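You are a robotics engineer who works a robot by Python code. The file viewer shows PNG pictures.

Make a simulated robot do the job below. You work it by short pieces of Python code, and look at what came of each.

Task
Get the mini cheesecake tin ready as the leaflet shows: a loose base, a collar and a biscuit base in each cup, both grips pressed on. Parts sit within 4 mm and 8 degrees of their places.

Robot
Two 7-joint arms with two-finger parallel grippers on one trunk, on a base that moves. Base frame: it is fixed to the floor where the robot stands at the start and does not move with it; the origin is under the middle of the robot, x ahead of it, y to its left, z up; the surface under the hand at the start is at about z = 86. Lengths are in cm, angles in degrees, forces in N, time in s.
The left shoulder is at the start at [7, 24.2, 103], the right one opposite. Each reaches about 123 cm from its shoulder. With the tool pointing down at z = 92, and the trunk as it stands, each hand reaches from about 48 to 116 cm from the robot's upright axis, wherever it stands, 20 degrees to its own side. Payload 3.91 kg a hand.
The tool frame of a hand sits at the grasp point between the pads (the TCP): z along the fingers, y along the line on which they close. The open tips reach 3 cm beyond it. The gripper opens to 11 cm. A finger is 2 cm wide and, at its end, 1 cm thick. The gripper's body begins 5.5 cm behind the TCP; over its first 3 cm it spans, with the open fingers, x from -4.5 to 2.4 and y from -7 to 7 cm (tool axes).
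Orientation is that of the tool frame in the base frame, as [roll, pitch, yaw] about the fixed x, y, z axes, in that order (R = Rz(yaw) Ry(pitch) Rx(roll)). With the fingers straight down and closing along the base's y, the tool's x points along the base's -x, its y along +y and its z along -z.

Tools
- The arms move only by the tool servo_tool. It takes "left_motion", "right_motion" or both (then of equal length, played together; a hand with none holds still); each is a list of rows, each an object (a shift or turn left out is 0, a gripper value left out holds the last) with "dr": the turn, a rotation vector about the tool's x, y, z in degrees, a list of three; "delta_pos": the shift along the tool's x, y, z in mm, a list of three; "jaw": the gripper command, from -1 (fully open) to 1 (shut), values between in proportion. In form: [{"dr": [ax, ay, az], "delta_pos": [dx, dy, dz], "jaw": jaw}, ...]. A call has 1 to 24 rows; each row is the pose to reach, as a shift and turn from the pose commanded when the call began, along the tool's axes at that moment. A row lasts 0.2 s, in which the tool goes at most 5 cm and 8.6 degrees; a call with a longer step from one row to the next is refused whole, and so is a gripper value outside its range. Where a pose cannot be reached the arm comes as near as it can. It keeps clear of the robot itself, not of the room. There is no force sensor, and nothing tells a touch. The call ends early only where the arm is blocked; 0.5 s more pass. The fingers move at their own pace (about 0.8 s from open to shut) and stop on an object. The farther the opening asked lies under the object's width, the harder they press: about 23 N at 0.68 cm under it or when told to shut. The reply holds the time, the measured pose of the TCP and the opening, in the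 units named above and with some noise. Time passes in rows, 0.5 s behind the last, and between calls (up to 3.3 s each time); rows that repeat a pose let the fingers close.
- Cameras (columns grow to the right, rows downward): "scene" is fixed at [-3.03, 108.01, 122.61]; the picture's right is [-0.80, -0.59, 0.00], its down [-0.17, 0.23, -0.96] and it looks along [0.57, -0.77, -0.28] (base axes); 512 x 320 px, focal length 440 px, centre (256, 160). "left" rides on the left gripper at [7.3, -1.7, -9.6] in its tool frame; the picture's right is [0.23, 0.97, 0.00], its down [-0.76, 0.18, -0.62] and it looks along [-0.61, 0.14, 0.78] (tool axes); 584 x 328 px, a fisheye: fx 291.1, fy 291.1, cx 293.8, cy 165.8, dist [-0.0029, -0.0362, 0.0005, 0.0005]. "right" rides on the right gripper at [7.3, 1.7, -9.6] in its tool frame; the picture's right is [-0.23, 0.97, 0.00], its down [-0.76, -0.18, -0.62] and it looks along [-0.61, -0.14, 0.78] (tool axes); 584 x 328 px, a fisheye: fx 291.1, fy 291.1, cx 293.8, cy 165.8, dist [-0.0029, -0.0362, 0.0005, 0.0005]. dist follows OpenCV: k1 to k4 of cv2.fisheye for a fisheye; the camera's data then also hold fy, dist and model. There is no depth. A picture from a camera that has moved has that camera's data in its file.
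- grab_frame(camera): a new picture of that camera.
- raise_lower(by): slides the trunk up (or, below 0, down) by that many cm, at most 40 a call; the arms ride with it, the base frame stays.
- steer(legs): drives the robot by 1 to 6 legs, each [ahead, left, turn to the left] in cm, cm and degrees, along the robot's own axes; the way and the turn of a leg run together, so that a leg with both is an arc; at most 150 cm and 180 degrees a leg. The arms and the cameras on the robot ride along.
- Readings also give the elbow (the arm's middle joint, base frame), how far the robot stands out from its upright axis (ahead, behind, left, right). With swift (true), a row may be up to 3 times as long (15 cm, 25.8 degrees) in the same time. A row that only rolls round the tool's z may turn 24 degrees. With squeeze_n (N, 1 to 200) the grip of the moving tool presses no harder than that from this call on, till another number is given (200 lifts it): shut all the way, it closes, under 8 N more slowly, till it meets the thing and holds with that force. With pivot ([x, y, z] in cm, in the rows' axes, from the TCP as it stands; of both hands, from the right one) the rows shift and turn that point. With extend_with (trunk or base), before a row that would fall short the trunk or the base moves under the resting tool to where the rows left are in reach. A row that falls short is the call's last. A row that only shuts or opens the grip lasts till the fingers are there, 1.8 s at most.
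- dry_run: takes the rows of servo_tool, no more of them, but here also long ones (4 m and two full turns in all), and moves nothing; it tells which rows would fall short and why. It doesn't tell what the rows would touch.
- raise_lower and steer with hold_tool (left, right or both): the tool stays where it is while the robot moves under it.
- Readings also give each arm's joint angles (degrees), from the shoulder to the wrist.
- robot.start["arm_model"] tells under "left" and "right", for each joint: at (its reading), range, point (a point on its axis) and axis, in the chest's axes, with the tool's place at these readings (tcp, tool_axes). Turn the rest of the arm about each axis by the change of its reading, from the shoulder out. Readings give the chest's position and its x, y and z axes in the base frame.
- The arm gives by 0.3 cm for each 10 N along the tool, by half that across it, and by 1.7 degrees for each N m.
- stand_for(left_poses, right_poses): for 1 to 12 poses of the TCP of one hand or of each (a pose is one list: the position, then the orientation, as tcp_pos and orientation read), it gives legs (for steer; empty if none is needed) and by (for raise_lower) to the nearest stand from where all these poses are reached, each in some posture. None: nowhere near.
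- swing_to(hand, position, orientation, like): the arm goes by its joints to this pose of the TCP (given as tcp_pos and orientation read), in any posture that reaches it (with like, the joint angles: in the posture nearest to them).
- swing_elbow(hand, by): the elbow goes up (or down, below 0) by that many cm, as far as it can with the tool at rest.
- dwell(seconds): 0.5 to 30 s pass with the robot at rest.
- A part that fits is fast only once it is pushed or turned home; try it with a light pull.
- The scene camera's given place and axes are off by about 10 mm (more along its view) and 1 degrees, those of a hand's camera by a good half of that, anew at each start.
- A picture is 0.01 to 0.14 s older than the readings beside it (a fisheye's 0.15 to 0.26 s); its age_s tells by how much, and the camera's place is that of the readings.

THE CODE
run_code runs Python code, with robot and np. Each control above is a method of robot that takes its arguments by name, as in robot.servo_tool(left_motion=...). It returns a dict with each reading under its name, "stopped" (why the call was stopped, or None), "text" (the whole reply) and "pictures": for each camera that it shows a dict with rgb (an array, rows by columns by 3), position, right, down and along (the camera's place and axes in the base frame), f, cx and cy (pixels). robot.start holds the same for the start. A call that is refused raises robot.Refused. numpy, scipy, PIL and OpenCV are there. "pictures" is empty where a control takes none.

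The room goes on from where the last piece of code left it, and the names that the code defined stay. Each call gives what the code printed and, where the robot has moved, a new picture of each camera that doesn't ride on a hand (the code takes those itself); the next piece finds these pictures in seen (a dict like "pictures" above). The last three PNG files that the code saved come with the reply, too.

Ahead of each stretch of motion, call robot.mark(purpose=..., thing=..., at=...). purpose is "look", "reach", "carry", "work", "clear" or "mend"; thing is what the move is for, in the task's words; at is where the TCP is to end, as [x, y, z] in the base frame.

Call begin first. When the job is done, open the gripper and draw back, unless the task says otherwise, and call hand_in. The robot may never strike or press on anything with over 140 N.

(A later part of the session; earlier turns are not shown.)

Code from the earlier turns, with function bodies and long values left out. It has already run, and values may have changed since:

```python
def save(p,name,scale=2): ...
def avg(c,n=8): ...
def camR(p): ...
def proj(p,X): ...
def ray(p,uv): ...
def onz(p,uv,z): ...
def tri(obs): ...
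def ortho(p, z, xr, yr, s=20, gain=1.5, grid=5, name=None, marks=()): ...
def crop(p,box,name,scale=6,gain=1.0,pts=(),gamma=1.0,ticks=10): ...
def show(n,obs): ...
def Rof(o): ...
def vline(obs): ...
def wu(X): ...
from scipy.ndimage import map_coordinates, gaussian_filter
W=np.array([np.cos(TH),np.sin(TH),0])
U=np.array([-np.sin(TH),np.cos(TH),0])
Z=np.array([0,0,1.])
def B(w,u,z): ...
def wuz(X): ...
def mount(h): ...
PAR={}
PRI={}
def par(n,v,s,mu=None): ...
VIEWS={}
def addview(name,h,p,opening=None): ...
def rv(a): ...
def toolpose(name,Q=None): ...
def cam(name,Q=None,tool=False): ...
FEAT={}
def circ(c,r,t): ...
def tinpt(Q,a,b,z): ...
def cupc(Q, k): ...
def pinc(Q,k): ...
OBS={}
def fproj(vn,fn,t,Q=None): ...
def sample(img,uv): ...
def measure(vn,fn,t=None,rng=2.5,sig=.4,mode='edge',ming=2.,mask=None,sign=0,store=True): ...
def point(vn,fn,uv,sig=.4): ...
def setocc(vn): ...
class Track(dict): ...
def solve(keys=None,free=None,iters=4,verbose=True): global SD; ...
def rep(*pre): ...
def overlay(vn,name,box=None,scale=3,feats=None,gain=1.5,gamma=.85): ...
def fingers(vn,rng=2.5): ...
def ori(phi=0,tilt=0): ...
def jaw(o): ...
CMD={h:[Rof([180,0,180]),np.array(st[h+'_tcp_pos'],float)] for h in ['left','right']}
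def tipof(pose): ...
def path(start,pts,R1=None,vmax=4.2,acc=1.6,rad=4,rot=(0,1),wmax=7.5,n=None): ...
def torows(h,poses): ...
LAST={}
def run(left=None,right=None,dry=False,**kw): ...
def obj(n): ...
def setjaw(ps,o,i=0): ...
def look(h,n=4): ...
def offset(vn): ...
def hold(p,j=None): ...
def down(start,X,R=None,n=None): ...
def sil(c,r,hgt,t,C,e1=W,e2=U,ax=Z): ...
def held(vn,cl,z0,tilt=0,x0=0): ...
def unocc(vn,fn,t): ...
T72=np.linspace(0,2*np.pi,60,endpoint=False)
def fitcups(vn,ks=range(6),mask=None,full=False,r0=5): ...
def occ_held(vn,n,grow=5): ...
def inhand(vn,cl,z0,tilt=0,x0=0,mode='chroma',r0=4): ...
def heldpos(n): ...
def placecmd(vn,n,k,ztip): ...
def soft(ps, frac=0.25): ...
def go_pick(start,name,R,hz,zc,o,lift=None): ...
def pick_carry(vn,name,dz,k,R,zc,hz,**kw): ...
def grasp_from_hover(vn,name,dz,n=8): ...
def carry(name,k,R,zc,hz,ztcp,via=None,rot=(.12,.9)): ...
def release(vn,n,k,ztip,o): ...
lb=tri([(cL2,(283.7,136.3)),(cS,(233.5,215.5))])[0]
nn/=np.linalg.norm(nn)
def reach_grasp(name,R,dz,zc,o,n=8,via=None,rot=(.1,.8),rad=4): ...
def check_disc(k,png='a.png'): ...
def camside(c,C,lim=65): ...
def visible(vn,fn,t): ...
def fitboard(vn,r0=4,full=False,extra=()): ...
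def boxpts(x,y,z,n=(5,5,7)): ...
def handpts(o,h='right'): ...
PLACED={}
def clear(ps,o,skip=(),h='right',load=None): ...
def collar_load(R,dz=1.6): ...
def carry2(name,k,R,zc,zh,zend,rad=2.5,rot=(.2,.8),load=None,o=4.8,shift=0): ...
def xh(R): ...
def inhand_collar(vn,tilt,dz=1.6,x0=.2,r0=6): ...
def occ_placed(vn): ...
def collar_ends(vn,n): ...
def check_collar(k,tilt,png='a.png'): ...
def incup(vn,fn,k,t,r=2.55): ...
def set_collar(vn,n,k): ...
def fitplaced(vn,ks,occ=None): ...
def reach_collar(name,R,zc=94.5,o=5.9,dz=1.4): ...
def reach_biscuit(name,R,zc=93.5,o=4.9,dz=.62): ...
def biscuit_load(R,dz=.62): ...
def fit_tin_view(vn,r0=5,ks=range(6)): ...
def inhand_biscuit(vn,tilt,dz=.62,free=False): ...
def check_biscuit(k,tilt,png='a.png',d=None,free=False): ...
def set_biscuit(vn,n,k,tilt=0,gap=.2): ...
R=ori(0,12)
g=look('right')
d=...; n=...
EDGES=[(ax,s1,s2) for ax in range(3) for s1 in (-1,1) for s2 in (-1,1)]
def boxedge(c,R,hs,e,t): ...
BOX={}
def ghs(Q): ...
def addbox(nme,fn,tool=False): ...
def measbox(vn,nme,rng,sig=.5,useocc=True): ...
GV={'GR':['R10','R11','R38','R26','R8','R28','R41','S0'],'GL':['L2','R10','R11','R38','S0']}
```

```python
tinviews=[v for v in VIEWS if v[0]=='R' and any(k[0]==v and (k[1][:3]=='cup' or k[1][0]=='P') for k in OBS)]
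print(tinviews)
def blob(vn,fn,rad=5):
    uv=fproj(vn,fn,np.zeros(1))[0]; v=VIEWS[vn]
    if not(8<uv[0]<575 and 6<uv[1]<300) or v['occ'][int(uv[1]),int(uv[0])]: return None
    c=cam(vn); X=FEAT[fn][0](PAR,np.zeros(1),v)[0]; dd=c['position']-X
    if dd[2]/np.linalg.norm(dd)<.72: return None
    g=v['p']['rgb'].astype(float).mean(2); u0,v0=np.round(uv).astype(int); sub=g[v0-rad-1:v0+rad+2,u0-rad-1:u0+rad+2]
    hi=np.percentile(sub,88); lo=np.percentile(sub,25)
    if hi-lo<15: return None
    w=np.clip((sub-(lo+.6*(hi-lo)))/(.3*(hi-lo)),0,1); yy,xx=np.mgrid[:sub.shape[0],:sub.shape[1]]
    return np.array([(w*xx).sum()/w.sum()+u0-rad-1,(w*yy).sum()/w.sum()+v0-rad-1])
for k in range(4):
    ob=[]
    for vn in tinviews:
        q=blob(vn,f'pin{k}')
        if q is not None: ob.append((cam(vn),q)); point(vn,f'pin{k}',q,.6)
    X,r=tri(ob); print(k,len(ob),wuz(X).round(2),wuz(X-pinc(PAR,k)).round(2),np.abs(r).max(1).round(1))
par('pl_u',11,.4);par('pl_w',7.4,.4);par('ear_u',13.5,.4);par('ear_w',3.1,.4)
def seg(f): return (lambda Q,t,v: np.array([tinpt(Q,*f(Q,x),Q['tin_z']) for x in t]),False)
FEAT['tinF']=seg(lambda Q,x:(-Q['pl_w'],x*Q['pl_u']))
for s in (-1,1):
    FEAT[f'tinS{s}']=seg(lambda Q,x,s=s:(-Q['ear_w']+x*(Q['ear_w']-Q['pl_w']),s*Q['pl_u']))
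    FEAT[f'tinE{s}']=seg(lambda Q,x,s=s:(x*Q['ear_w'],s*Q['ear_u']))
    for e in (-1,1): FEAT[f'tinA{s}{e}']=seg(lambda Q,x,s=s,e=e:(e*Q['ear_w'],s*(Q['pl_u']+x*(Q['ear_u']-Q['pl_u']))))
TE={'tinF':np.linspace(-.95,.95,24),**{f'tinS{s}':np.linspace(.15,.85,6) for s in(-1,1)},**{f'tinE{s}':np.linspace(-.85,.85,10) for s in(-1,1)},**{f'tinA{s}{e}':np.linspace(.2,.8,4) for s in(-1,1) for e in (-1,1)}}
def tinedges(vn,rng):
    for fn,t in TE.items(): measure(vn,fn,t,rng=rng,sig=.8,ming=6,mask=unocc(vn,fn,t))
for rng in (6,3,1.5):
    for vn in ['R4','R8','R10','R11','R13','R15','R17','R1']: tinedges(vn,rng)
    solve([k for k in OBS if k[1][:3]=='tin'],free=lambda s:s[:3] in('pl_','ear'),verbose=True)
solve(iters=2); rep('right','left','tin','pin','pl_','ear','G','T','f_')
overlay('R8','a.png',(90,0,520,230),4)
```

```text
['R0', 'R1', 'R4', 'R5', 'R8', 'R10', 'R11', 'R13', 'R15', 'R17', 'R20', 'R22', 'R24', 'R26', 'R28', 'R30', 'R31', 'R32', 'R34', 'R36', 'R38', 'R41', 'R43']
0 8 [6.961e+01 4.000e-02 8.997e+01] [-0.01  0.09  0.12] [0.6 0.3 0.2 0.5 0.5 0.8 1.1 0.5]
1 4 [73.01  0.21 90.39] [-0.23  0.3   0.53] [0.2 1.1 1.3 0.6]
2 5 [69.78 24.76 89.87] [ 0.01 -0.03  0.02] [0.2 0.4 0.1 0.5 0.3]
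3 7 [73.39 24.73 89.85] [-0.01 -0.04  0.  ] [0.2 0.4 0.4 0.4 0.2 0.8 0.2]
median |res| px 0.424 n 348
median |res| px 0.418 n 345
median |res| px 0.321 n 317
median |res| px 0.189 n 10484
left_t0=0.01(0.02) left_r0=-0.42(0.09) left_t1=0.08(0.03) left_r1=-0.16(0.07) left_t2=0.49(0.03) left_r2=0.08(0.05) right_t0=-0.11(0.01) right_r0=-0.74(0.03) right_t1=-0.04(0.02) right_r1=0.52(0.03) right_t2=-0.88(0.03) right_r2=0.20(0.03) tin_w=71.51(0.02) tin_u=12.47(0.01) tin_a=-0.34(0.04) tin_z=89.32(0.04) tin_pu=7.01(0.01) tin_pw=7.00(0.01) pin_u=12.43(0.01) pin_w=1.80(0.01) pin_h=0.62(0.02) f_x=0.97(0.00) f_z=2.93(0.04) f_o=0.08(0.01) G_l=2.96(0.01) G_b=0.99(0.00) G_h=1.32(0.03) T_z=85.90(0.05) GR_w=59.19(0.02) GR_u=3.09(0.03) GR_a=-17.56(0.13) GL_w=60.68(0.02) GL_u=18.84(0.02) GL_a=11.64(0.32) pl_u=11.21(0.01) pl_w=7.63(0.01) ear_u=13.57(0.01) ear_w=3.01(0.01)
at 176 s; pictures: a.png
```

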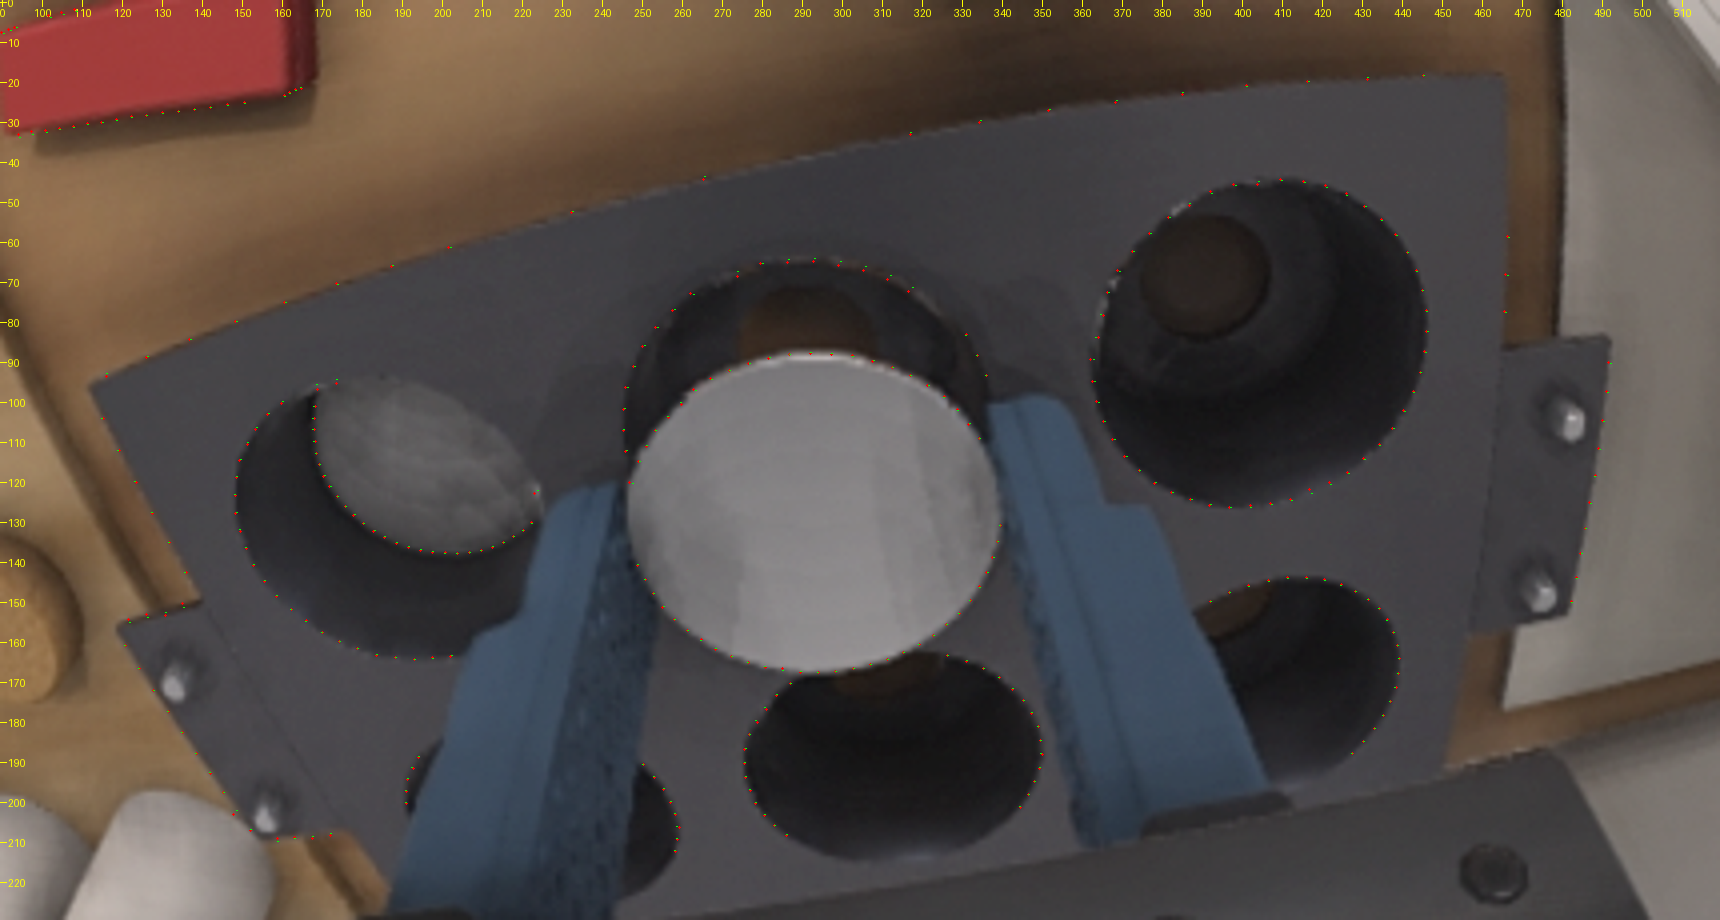

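```python
PLACED.update({f'P{k}':cupc(PAR,k)+Z*2.05 for k in range(6)})
def gc(n): return B(PAR[n+'_w'],PAR[n+'_u'],PAR['T_z'])
def ear(s): return tinpt(PAR,0,s*PAR['pin_u'],PAR['tin_z'])
ALPHA=22
RR=ori(90+PAR['GR_a'],0); RL=ori(PAR['GL_a'],ALPHA)
OFFR=B(-.03,-.1,.15); OFFL=B(-.15,-.1,.13)
t0=tipof(CMD['right']); X=gc('GR')-OFFR
pr=path(CMD['right'],[[t0[0],t0[1],94],[X[0],X[1],94],X+Z*3.3],RR,rot=(.05,.9),vmax=3,acc=1.0,rad=3)
XL=gc('GL')-OFFL-xh(RL)*.15
pl=path(CMD['left'],[XL+Z*9-W*2.5,XL+Z*3.5],RL,rot=(0,.85),vmax=3.5,acc=1.0,n=len(pr))
pr=setjaw(soft(pr),3.6,2); pl=setjaw(soft(pl),7.2,1)
print(len(pr),len(pl)); clear(pr,4.9); clear(pl[3:],7.2,h='left')
def between(pl,ol,pr,orr):
    from scipy.spatial import cKDTree
    A=np.vstack(handpts(ol,'left')); Bp=np.vstack(handpts(orr,'right')); m=[]
    for i in range(max(len(pl),len(pr))):
        a=pl[min(i,len(pl)-1)]; b=pr[min(i,len(pr)-1)]; m.append(cKDTree(A@a[0].T+a[1]).query(Bp@b[0].T+b[1])[0].min())
    print('hand to hand',np.round(m,1))
between(pl,9,pr,4.9)
run(pl,pr,dry=True)
RL2=ori(90+PAR['tin_a'],ALPHA); RR2=ori(PAR['tin_a'],0)
fl=[[RL2,ear(1)+Z*.6+U*.15-3*RL2[:,2],None]]; fr=[[RR2,ear(-1)+Z*.35-3*RR2[:,2],None]]
run(pl+fl,pr+fr,dry=True); clear(fl,7,h='left'); clear(fr,3); between(fl,7,fr,3)
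run(None,pr+[[RR,gc('GR')+Z*3.3,None]],dry=True)
```

```text
16 16
{'P1': (1.33, 0), 'P0': (0.35, 0)}
{}
hand to hand [17.  16.2 15.3 13.7 12.3 10.7  8.5  6.1  4.6  3.8  3.1  2.7  2.6  2.5
  2.5  2.5]
every row is in reach
every row is in reach
{'leaflet': (0.95, 0), 'P5': (1.25, 0), 'P2': (1.25, 0)}
{'P3': (1.54, 0), 'P0': (1.58, 0)}
hand to hand [4.4]
every row is in reach
at 176 s; pictures: scene
```

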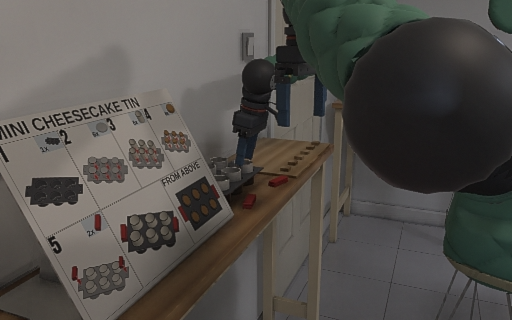

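```python
pr=path(CMD['right'],[[t0[0],t0[1],94],[X[0],X[1],94],[X[0],X[1],86.4-.15]],RR,rot=(.05,.72),vmax=3,acc=1.0,rad=3,wmax=8.2)
pr=setjaw(pr,3.6,2); pr+=hold(pr[-1],1.0); print(len(pr)); clear(pr,4.9)
robot.mark(purpose='reach',thing='grip',at=(gc('GR')+Z*3.4).tolist())
run(right=pr,squeeze_n=200)
g=look('right'); overlay(g,'a.png',(30,0,584,250),3,feats=[f'P{k}' for k in range(6)])
```

```text
18
{'P1': (1.33, 0), 'P0': (0.36, 0)}
right rows 18 tip [59.22  3.19 86.25] err [-0.04 -0.13  0.07] [ 0.06  0.19 -0.04] open 1.94 q [98.4, 11.5, -91.4, 111.5, -82.6, 87.1, -168.2] elbow [60.09, -31.36, 111.18]
R44 cam-tool minus cmd [-0.09  0.    0.11] [-0.1  -0.03 -0.07] minus reading [-0.06  0.13  0.04]
at 181 s; pictures: scene, a.png
```

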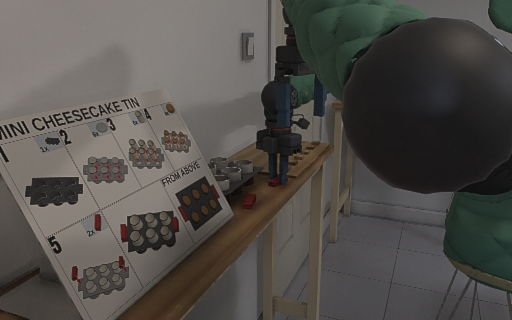

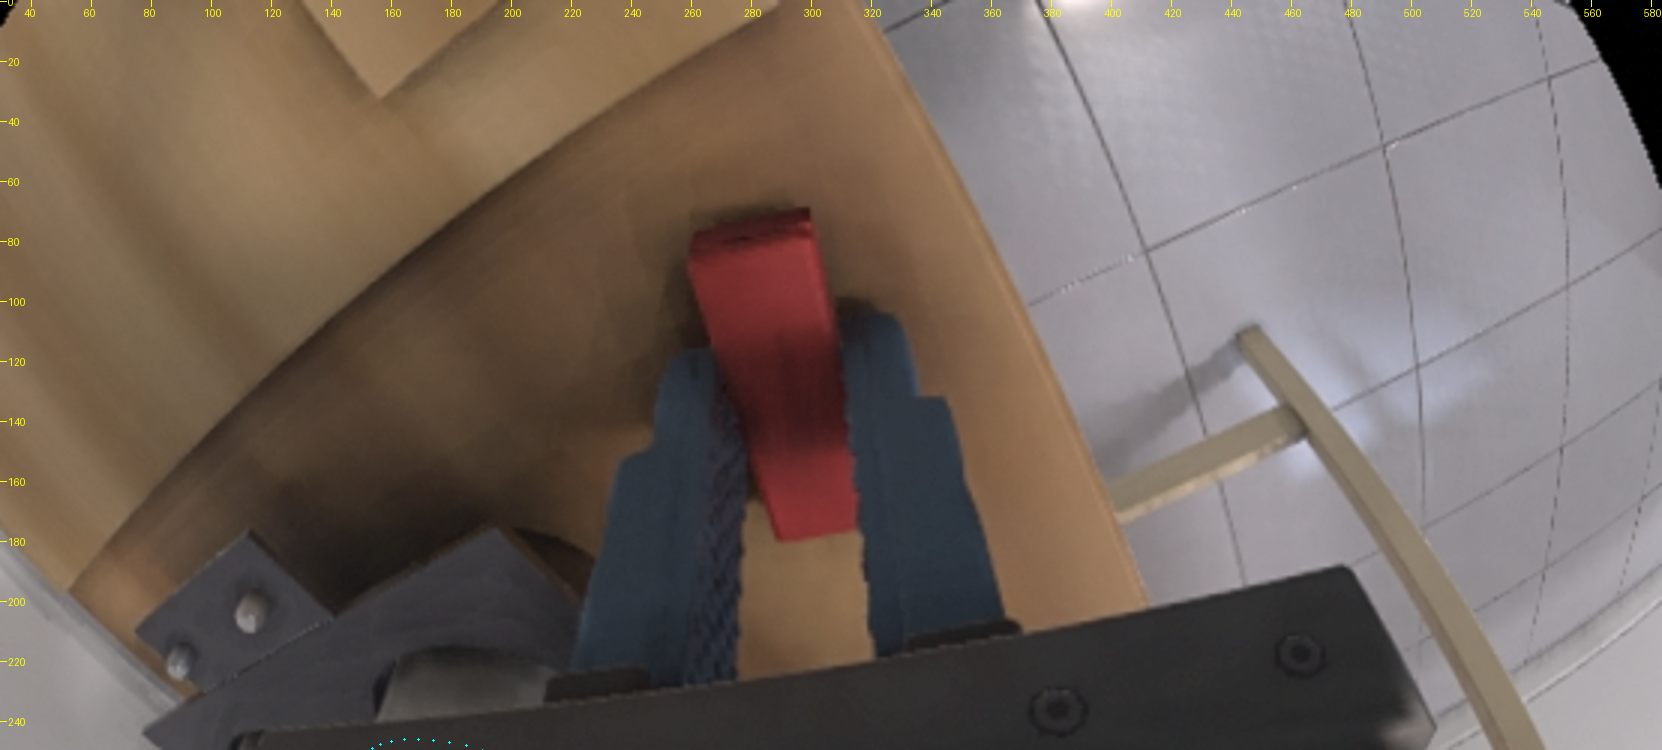

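```python
OFF=B(0,-.15,.12)
t0=tipof(CMD['right']); X=ear(-1)-OFF
pr=soft(path(CMD['right'],[[t0[0],t0[1],94],[X[0],X[1],94],X+Z*2.1],RR2,rot=(.15,.9),vmax=3,acc=1.0,rad=3,wmax=8.2))
pl=setjaw(soft(path(CMD['left'],[XL+Z*9-W*2.5,XL+Z*3.5],RL,rot=(0,.85),vmax=3.5,acc=1.0,n=len(pr)-1)),7.2,1)
gl=boxpts((-3,3),(-1,1),(2.2,3.4),(7,3,2))
print(len(pr),len(pl)); clear(pr,2,load=gl); clear(pl[3:],7.2,h='left'); between(pl,9,pr,2)
robot.mark(purpose='carry',thing='grip',at=(ear(-1)+Z*3.4).tolist())
run(pl,pr)
d=look('right'); a=look('left')
overlay(d,'a.png',(30,0,584,250),3,feats=[f'P{k}' for k in range(6)]); overlay(a,'b.png',(0,0,584,250),3,feats=[f'P{k}' for k in range(6)])
```

```text
16 16
{'P3': (1.8, 15), 'P0': (1.8, 15)}
{}
hand to hand [17.7 16.6 15.  13.1 11.3  9.6  9.4  9.6  9.5  9.   9.   8.9  8.8  8.7
  8.7  8.7]
left rows 16 tip [60.98 18.97 89.27] err [-0.11  0.01  0.24] [ 0.    0.   -0.04] open 7.21 q [-16.5, 127.9, 17.0, 143.8, 84.9, -60.8, 99.6] elbow [20.01, 66.36, 134.52]
right rows 16 tip [71.44  0.19 91.3 ] err [-0.04 -0.01  0.14] [-0.1   0.1   0.04] open 1.94 q [104.5, 10.4, -94.6, 95.6, -76.4, 86.7, -111.0] elbow [59.41, -30.45, 116.08]
R45 cam-tool minus cmd [ 0.03 -0.12  0.01] [-0.15  0.1   0.02] minus reading [ 0.06 -0.11 -0.13]
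L46 cam-tool minus cmd [-0.11  0.14 -0.  ] [ 0.06  0.01 -0.05] minus reading [ 0.01  0.13 -0.24]
at 184 s; pictures: scene, a.png, b.png
```

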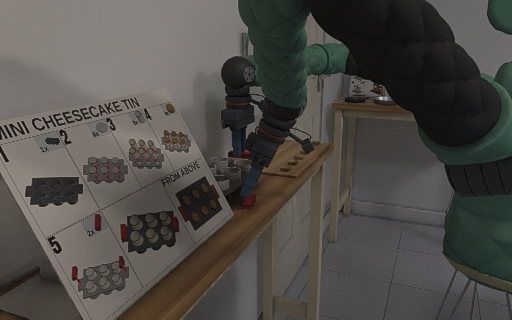

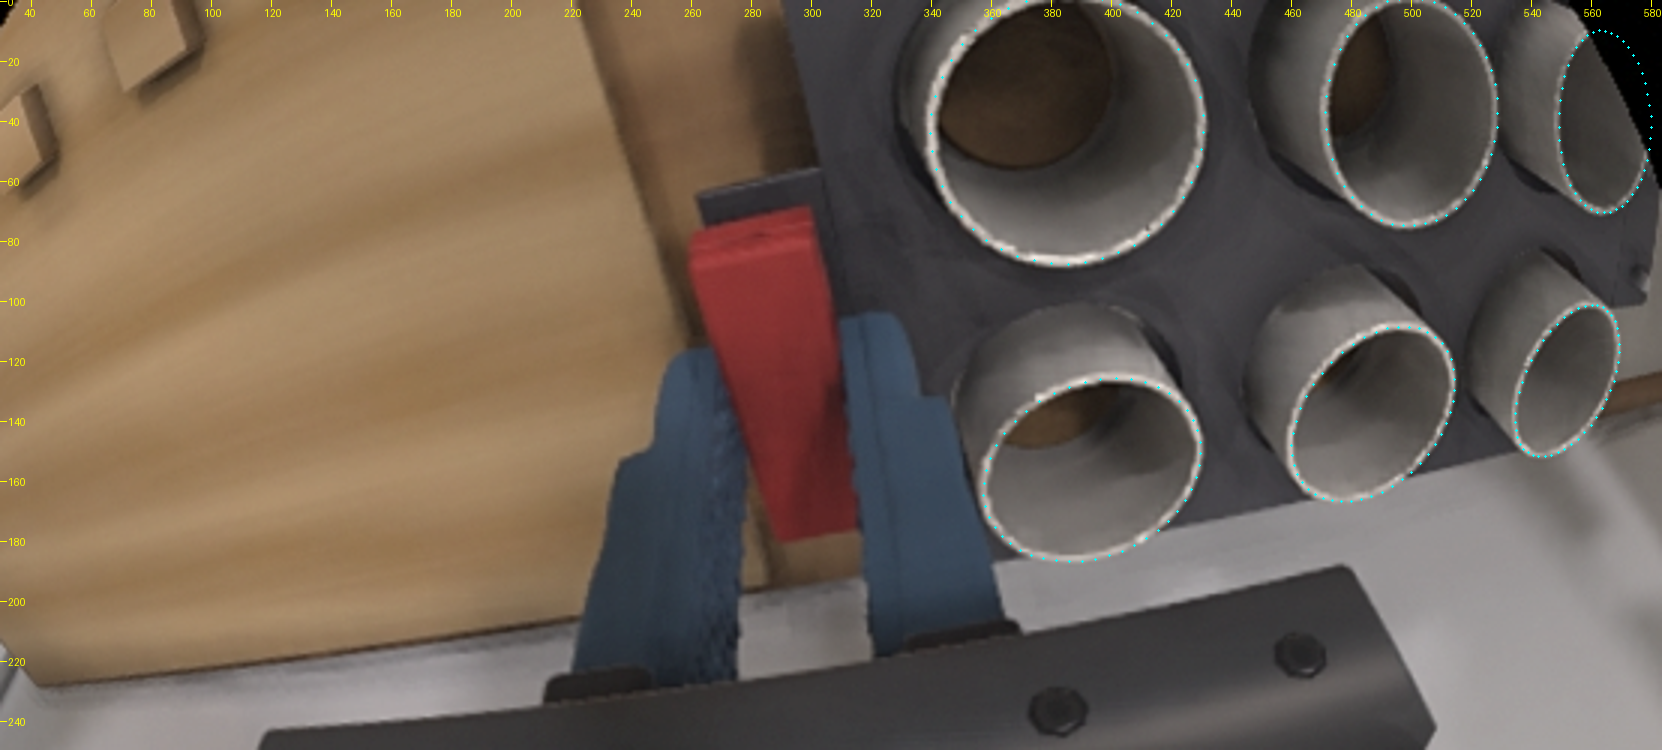

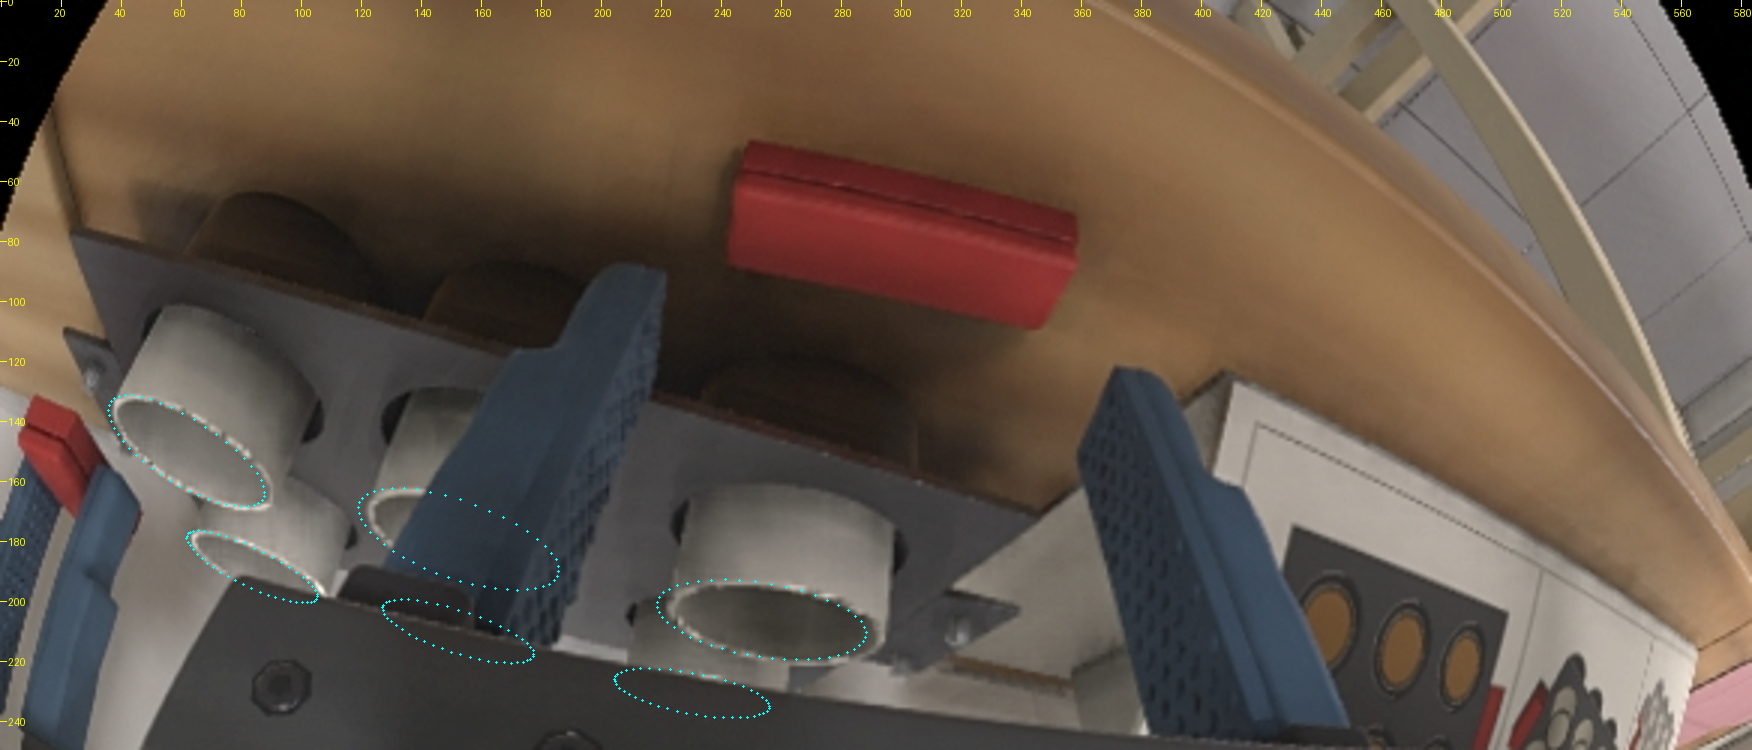

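```python
v=VIEWS[a]; v['occ'][125:,:45]=True
fingers(a,3)
def ringfit(vn,ks,rngs=(7,3,1.3)):
    for rng in rngs:
        for k in ks: measure(vn,f'P{k}',T72,rng=rng,mode='ridge',mask=unocc(vn,f'P{k}',T72),sig=.5)
        solve([k for k in OBS if k[0]==vn and not FEAT[k[1]][1]],free=lambda s:s.startswith(vn+'_'),verbose=False,iters=3)
for nme in ('t0','t1','t2'): PRI[f'{a}_{nme}']=(0,.15)
ringfit(a,[0,1,2,3])
for rng in (4,1.5):
    measbox(a,'GL',rng); ringfit(a,[0,1,2,3],(1.5,))
    solve([k for k in OBS if k[0][0]=='L' or k[1][0]=='G'],free=lambda s:s[0] in 'LlGT',iters=3)
    fingers(a,2)
rep('left','G','T',a); print('off',wuz(offset(a)).round(2))
overlay(a,'a.png',(20,30,420,240),4)
crop(VIEWS[a]['p'],(230,35,370,120),'b.png',10,gain=2)
```

```text
median |res| px 0.181 n 1569
median |res| px 0.176 n 1573
left_t0=0.01(0.01) left_r0=-0.43(0.07) left_t1=0.08(0.02) left_r1=-0.17(0.06) left_t2=0.48(0.01) left_r2=0.08(0.04) G_l=2.97(0.01) G_b=1.00(0.00) G_h=1.30(0.01) T_z=85.87(0.02) GR_w=59.19(0.00) GR_u=3.05(0.01) GR_a=-17.52(0.11) GL_w=60.69(0.01) GL_u=18.81(0.01) GL_a=11.59(0.20) L46_t0=0.19(0.02) L46_r0=-0.01(0.06) L46_t1=-0.20(0.01) L46_r1=-0.04(0.06) L46_t2=-0.04(0.02) L46_r2=-0.17(0.06)
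off [ 0.02 -0.1  -0.04]
at 184 s; pictures: a.png, b.png
```

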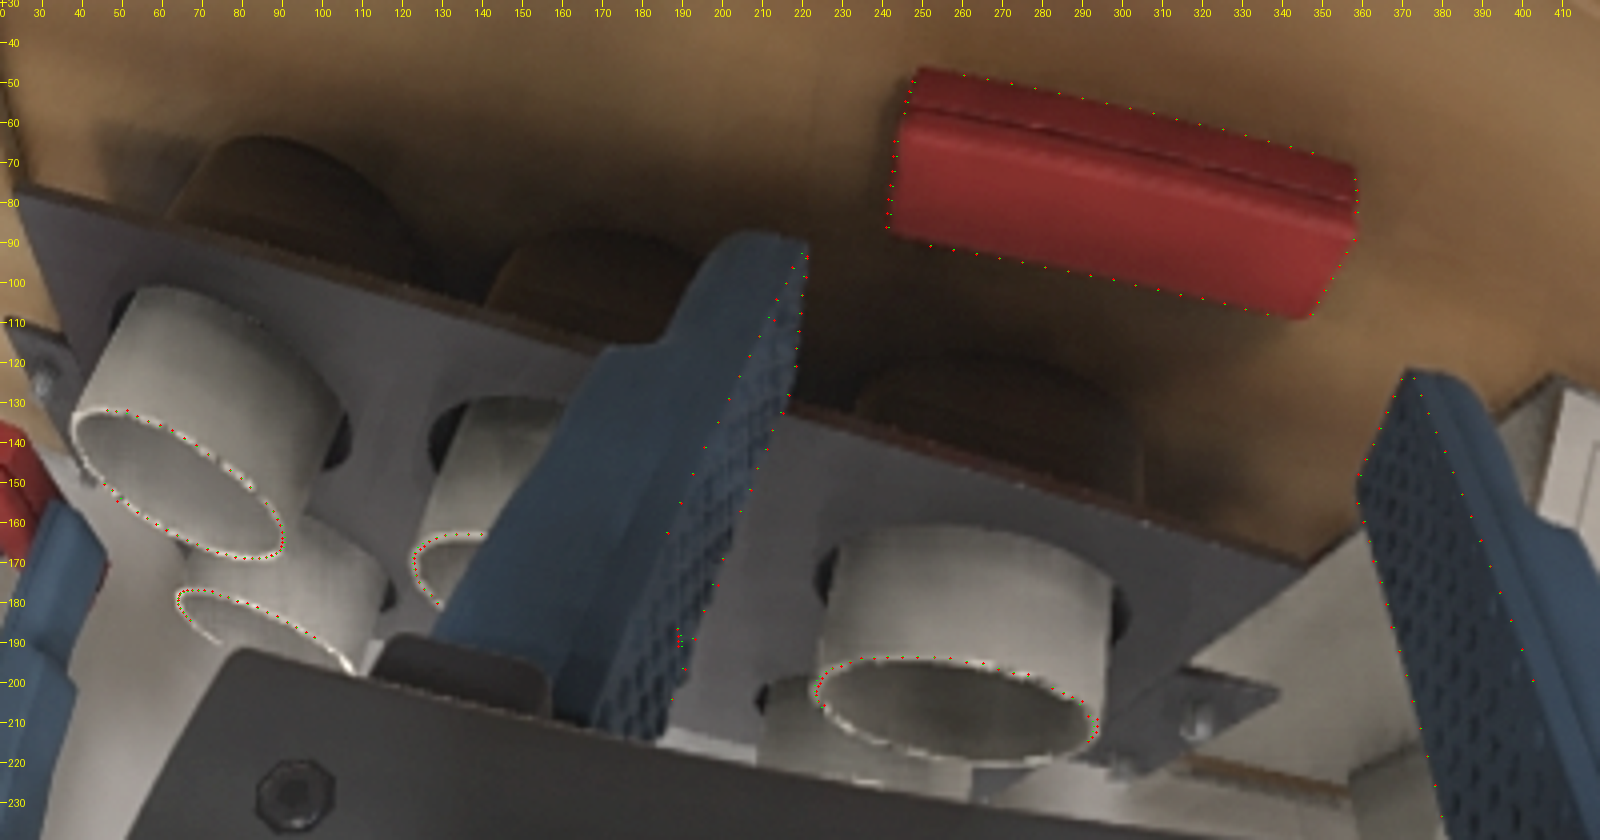

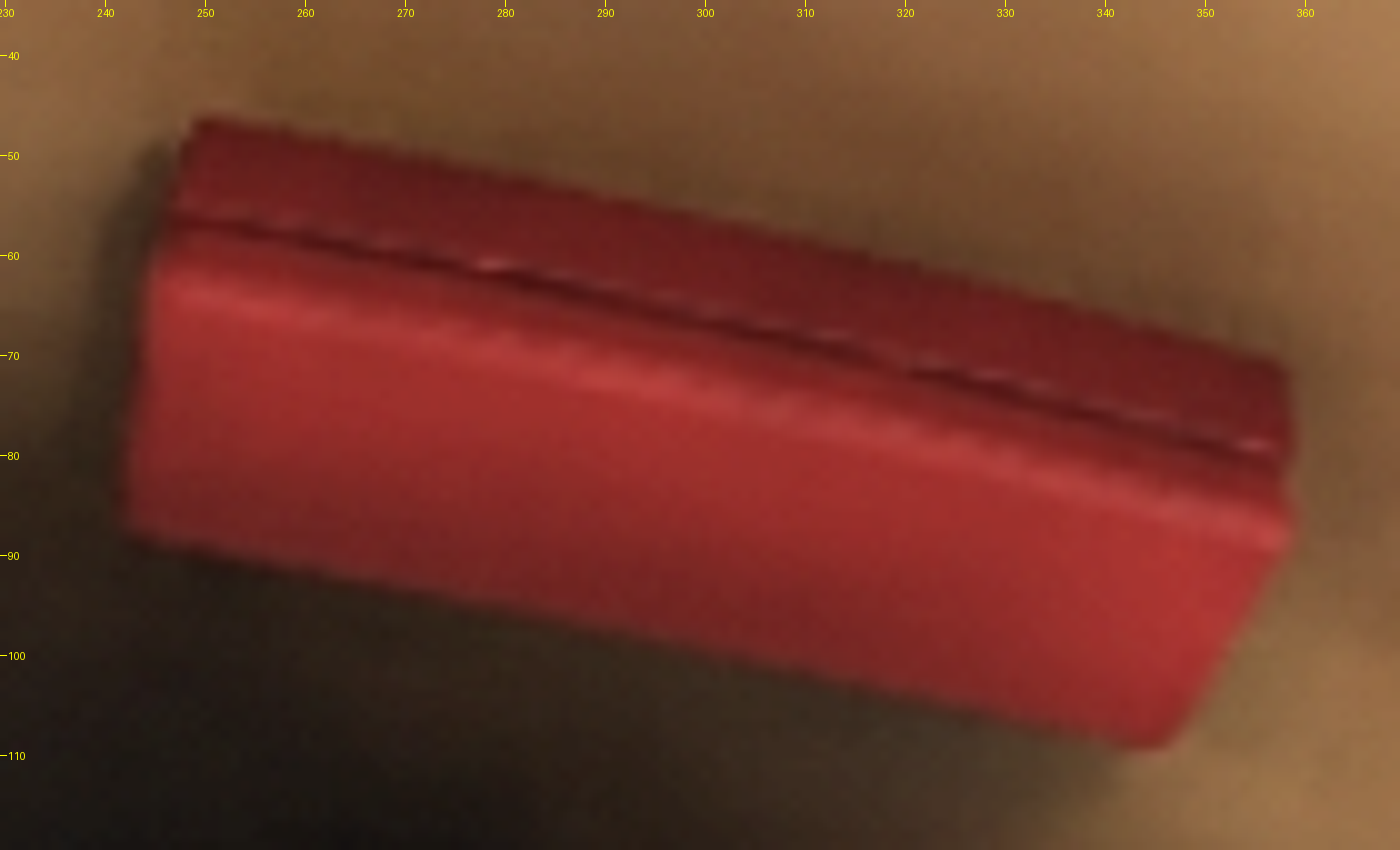

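```python
RL=ori(PAR['GL_a'],ALPHA); tgt=gc('GL')+Z*.58-xh(RL)*.15
pl=path(CMD['left'],[tgt-offset(a)],RL,vmax=1.5,acc=.8); pl+=hold(pl[-1],1.0); clear(pl,7.2,h='left')
robot.mark(purpose='reach',thing='grip',at=(tgt-3*RL[:,2]).tolist())
run(left=pl,squeeze_n=200)
g=look('left'); overlay(g,'a.png',(0,0,584,250),3,feats=[f'P{k}' for k in range(6)])
```

```text
{}
left rows 5 tip [60.81 18.94 86.5 ] err [-0.17  0.05  0.19] [-0.04  0.2   0.11] open 5.97 q [-19.9, 128.0, 16.4, 144.4, 80.6, -59.6, 102.7] elbow [21.77, 65.99, 133.86]
L47 cam-tool minus cmd [-0.05  0.14  0.1 ] [-0.01  0.26  0.08] minus reading [ 0.12  0.1  -0.09]
at 186 s; pictures: scene, a.png
```

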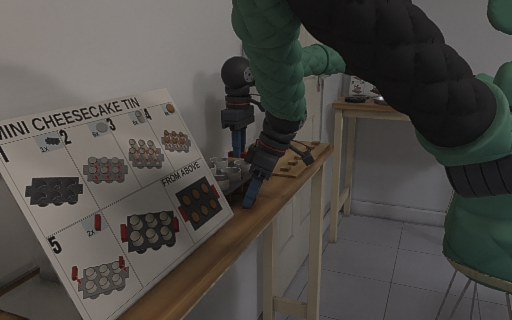

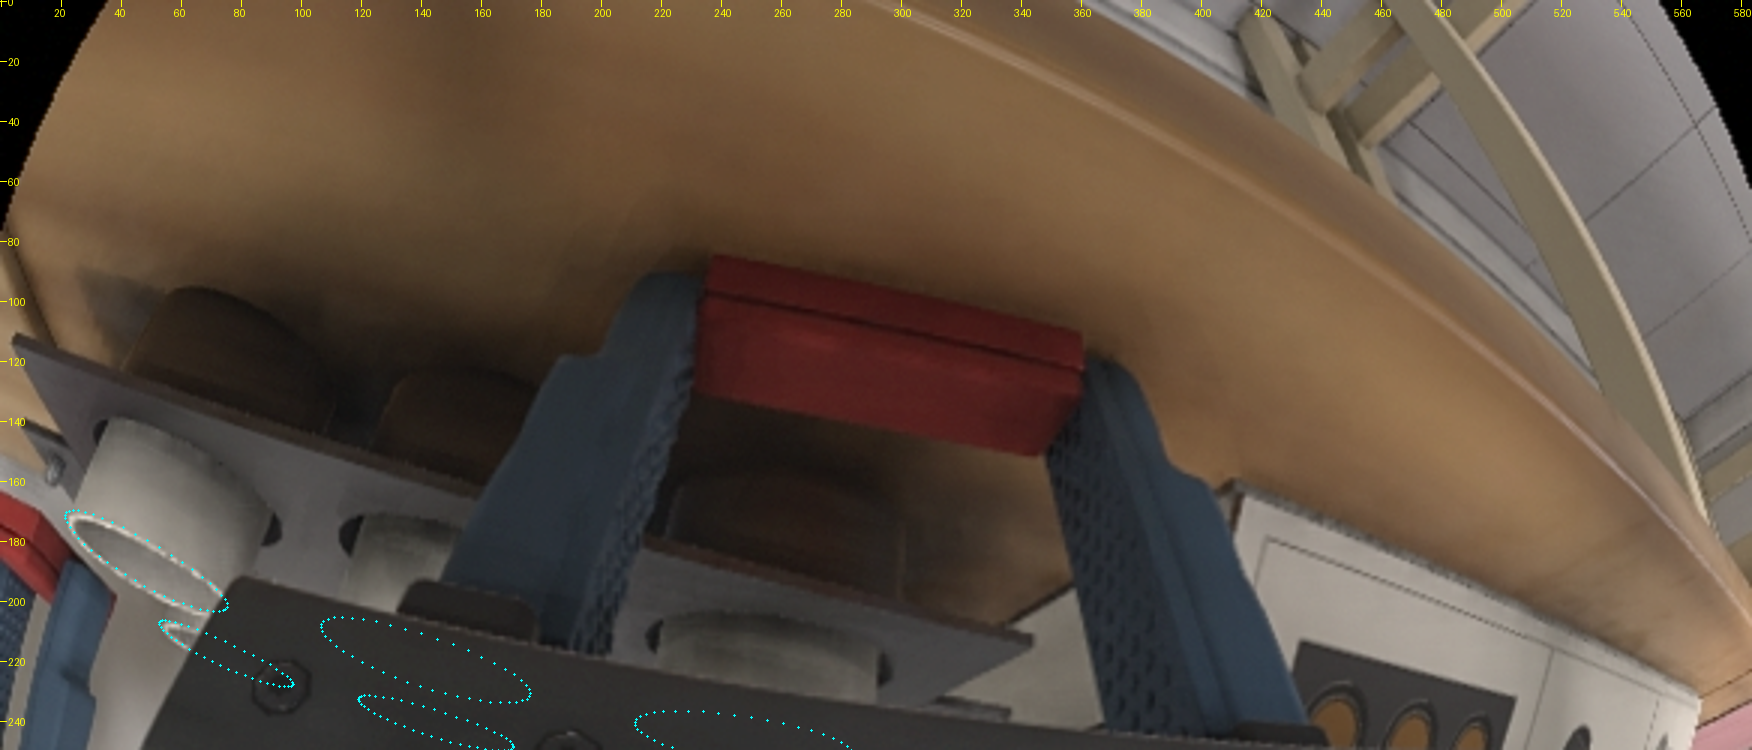

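```python
cL0=cam('L0'); cL2=cam('L2')
for c,q in [(cL0,(281.5,10)),(cL0,(281,100)),(cL0,(281,150)),(cL2,(284,180)),(cam(a),(409,126))]:
    dd=ray(c,q); print('leaflet edge',wuz(c['position']+dd*((lb-c['position'])@nn)/(dd@nn)).round(2))
def leafdist(X):
    q=wuz(X); a0,bb=np.array([61.,86.1]),np.array([76.05,112.]); s=np.clip(((q[:,[0,2]]-a0)@(bb-a0))/((bb-a0)@(bb-a0)),0,1)
    return np.hypot(np.linalg.norm(q[:,[0,2]]-a0-s[:,None]*(bb-a0),axis=1),np.maximum(26.8-q[:,1],0))
sh=np.array([6.9,24.3,103.1]); wr=fl[0][1]-19*RL2[:,2]; D=np.linalg.norm(wr-sh); e1=(wr-sh)/D; aa=(54.2**2-50.1**2+D*D)/(2*D); rr=np.sqrt(54.2**2-aa**2)
e2=np.cross(Z,e1); e2/=np.linalg.norm(e2); e3=np.cross(e1,e2)
for sw in (-10,0,15,30,45):
    el=sh+aa*e1+rr*(np.cos(np.radians(sw))*e2+np.sin(np.radians(sw))*e3); s=np.linspace(0,1,40)
    print(sw,el.round(0),(leafdist(wr+s[:,None]*(el-wr))-(4.8+2.5*s)).min().round(1))
OFFL=B(0,-.05,.05); t0=tipof(CMD['left']); X=ear(1)+U*.15-OFFL
pl=soft(path(CMD['left'],[[t0[0],t0[1],94.6],B(69.3,19.6,94.6),[X[0],X[1],94.6],X+Z*2.4],RL2,rot=(.1,.66),vmax=2.5,acc=1.0,rad=2.5,wmax=8.3))
gl2=boxpts((-1,1),(-3,3),(-.58,.75),(3,7,2))@np.stack([-W,U,Z])@ori(0,ALPHA)+np.array([.15,0,3])
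print(len(pl)); print([wuz(tipof(p)).round(1).tolist() for p in pl])
clear(pl,6,h='left',load=gl2); between(pl,6,[CMD['right']],2); run(pl,None,dry=True)
for i,p in enumerate(pl): print(i,leafdist(np.vstack(handpts(6,'left'))@p[0].T+p[1]).min().round(1),end='; ')
```

```text
leaflet edge [66.05 27.02 94.77]
leaflet edge [ 72.08  27.05 105.17]
leaflet edge [ 74.37  27.06 109.1 ]
leaflet edge [64.21 26.99 91.61]
leaflet edge [61.08 26.92 86.22]
-10 [ 32.  72. 100.] 0.5
0 [ 31.  73. 107.] 1.3
15 [ 30.  71. 118.] 2.4
30 [ 30.  66. 128.] 3.5
45 [ 30.  60. 137.] 4.5
21
[[60.8, 18.9, 86.8], [60.8, 18.9, 87.6], [60.8, 18.9, 88.9], [60.8, 18.9, 90.2], [60.8, 18.9, 91.5], [60.9, 18.9, 92.8], [61.5, 19.0, 94.0], [62.6, 19.1, 94.5], [63.9, 19.2, 94.6], [65.2, 19.3, 94.6], [66.6, 19.4, 94.6], [67.9, 19.6, 94.6], [69.0, 20.2, 94.6], [69.9, 21.2, 94.6], [70.5, 22.4, 94.6], [71.0, 23.6, 94.5], [71.4, 24.7, 93.9], [71.6, 25.1, 92.7], [71.6, 25.1, 91.9], [71.6, 25.1, 91.7], [71.6, 25.1, 91.7]]
{'leaflet': (0.86, 20), 'P5': (1.96, 18), 'P2': (1.96, 18)}
hand to hand [9.7 9.4 9.2 8.8 8.1 7.2 6.1 4.7 2.2 0.4 0.4 0.1 0.2 0.5 1.6 2.8 3.9 4.3
 4.3 4.3 4.3]
every row is in reach
0 3.8; 1 3.8; 2 4.1; 3 4.7; 4 5.5; 5 6.5; 6 7.0; 7 6.9; 8 6.5; 9 6.2; 10 6.1; 11 6.0; 12 5.6; 13 4.6; 14 3.5; 15 2.3; 16 1.2; 17 0.7; 18 0.7; 19 0.8; 20 0.8;
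at 186 s; pictures: scene
```

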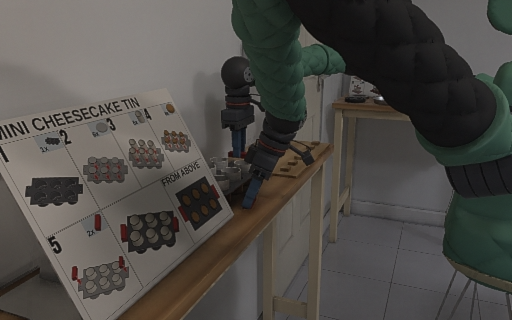

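```python
from scipy.spatial import cKDTree
Rtree=cKDTree(np.vstack(handpts(2,'right'))@CMD['right'][0].T+CMD['right'][1]); HL=np.vstack(list(handpts(6,'left'))+[gl2])
def leafd(X): return leafdist(X-U*.2)
best=[]
for w1,u1 in [(63,22),(63,23),(64,23),(64,23.8),(66,23),(66,23.8),(68,23.8)]:
    for r1 in (.6,.7,.8):
        p=soft(path(CMD['left'],[[t0[0],t0[1],94.6],B(w1,u1,94.6),[X[0],X[1],94.6],X+Z*2.4],RL2,rot=(.08,r1),vmax=2.5,acc=1.0,rad=2.5,wmax=8.3))
        hh=[Rtree.query(HL@q[0].T+q[1])[0].min() for q in p]; lf=[leafd(HL@q[0].T+q[1]).min() for q in p]
        print(w1,u1,r1,len(p),round(min(hh),1),np.round(lf[len(p)//3:],1))
```

```text
63 22 0.6 22 2.4 [7.1 6.3 5.2 4.3 3.6 3.  2.6 2.2 1.8 1.4 1.1 0.9 0.9 1.  1. ]
63 22 0.7 19 2.7 [6.8 5.9 4.7 3.7 3.  2.6 2.1 1.6 1.1 0.9 0.9 1.  1. ]
63 22 0.8 17 3.0 [6.7 5.8 4.6 3.5 2.6 2.1 1.8 1.3 1.  0.9 1.  1. ]
63 23 0.6 22 3.1 [6.9 6.1 4.9 3.7 2.9 2.4 2.2 1.9 1.6 1.3 1.  0.9 0.9 1.  1. ]
63 23 0.7 19 3.1 [6.6 5.6 4.4 3.2 2.5 2.2 1.8 1.4 1.1 0.9 0.9 1.  1. ]
63 23 0.8 17 3.4 [6.5 5.6 4.3 3.  2.2 1.7 1.5 1.3 1.  0.9 1.  1. ]
64 23 0.6 22 2.8 [7.  6.2 5.1 4.1 3.2 2.6 2.2 2.  1.6 1.3 1.  0.9 0.9 1.  1. ]
64 23 0.7 19 3.0 [6.6 5.7 4.6 3.5 2.6 2.3 1.8 1.5 1.1 0.9 0.9 1.  1. ]
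64 23 0.8 17 3.3 [6.5 5.7 4.4 3.2 2.3 1.8 1.6 1.3 1.  0.9 1.  1. ]
64 23.8 0.6 22 3.1 [6.9 6.  4.9 3.7 2.7 2.1 1.8 1.7 1.4 1.2 1.  0.9 0.9 1.  1. ]
64 23.8 0.7 19 3.5 [6.6 5.6 4.3 3.1 2.2 1.9 1.6 1.3 1.  0.9 0.9 1.  1. ]
64 23.8 0.8 17 3.7 [6.5 5.6 4.2 2.8 1.9 1.5 1.4 1.2 1.  0.9 1.  1. ]
66 23 0.6 22 2.1 [7.1 6.5 5.6 4.7 3.9 3.2 2.6 2.2 1.8 1.4 1.1 0.9 0.9 1.  1. ]
66 23 0.7 19 2.6 [6.7 6.  5.  4.  3.2 2.7 2.1 1.6 1.1 0.9 0.9 1.  1. ]
66 23 0.8 17 2.9 [6.6 5.9 4.8 3.6 2.7 2.1 1.8 1.3 1.  0.9 1.  1. ]
66 23.8 0.6 22 2.4 [7.  6.3 5.4 4.4 3.5 2.7 2.2 1.8 1.5 1.3 1.  0.9 0.9 1.  1. ]
66 23.8 0.7 19 3.1 [6.7 5.8 4.8 3.7 2.7 2.2 1.7 1.4 1.1 0.9 0.9 1.  1. ]
66 23.8 0.8 17 3.4 [6.6 5.7 4.6 3.3 2.3 1.7 1.5 1.2 1.  0.9 1.  1. ]
68 23.8 0.6 22 1.8 [7.1 6.5 5.7 4.9 4.1 3.4 2.7 2.2 1.7 1.4 1.  0.9 0.9 1.  1. ]
68 23.8 0.7 19 2.4 [6.7 6.  5.1 4.2 3.4 2.8 2.1 1.5 1.1 0.9 0.9 1.  1. ]
68 23.8 0.8 17 2.8 [6.6 5.9 4.8 3.8 2.8 2.1 1.7 1.2 1.  0.9 1.  1. ]
at 186 s; pictures: none, as the robot has not moved
```

```python
X=ear(1)+U*.05-OFFL
pl=soft(path(CMD['left'],[[t0[0],t0[1],94.6],B(63.5,23,94.6),[X[0],X[1],94.6],X+Z*2.4],RL2,rot=(.08,.72),vmax=2.5,acc=1.0,rad=2.5,wmax=8.3))
clear(pl,6,h='left',load=gl2); between(pl,6,[CMD['right']],2); run(pl,None,dry=True)
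robot.mark(purpose='carry',thing='grip',at=(ear(1)+Z*.6-3*RL2[:,2]).tolist())
run(left=pl)
a=look('left'); d=look('right')
overlay(a,'a.png',(0,0,584,250),3,feats=[f'P{k}' for k in range(6)]); overlay(d,'b.png',(30,0,584,250),3,feats=[f'P{k}' for k in range(6)])
```

```text
{'leaflet': (0.96, 18), 'P5': (1.86, 16), 'P2': (1.86, 16)}
hand to hand [9.6 9.4 9.1 8.5 7.7 6.9 6.7 5.6 4.3 3.8 4.1 3.  3.4 3.7 4.  4.2 4.2 4.2
 4.2]
every row is in reach
left rows 19 tip [71.59 25.   91.67] err [-0.2  -0.11  0.02] [-0.   -0.09  0.  ] open 5.97 q [-27.6, 134.2, 21.4, 120.7, 106.9, -79.6, 151.6] elbow [28.01, 62.3, 135.79]
L48 cam-tool minus cmd [-0.22 -0.01  0.25] [ 0.01 -0.16 -0.07] minus reading [-0.03  0.1   0.23]
R49 cam-tool minus cmd [-0.   -0.15  0.01] [-0.13  0.09  0.05] minus reading [ 0.06 -0.11 -0.13]
at 190 s; pictures: scene, a.png, b.png
```

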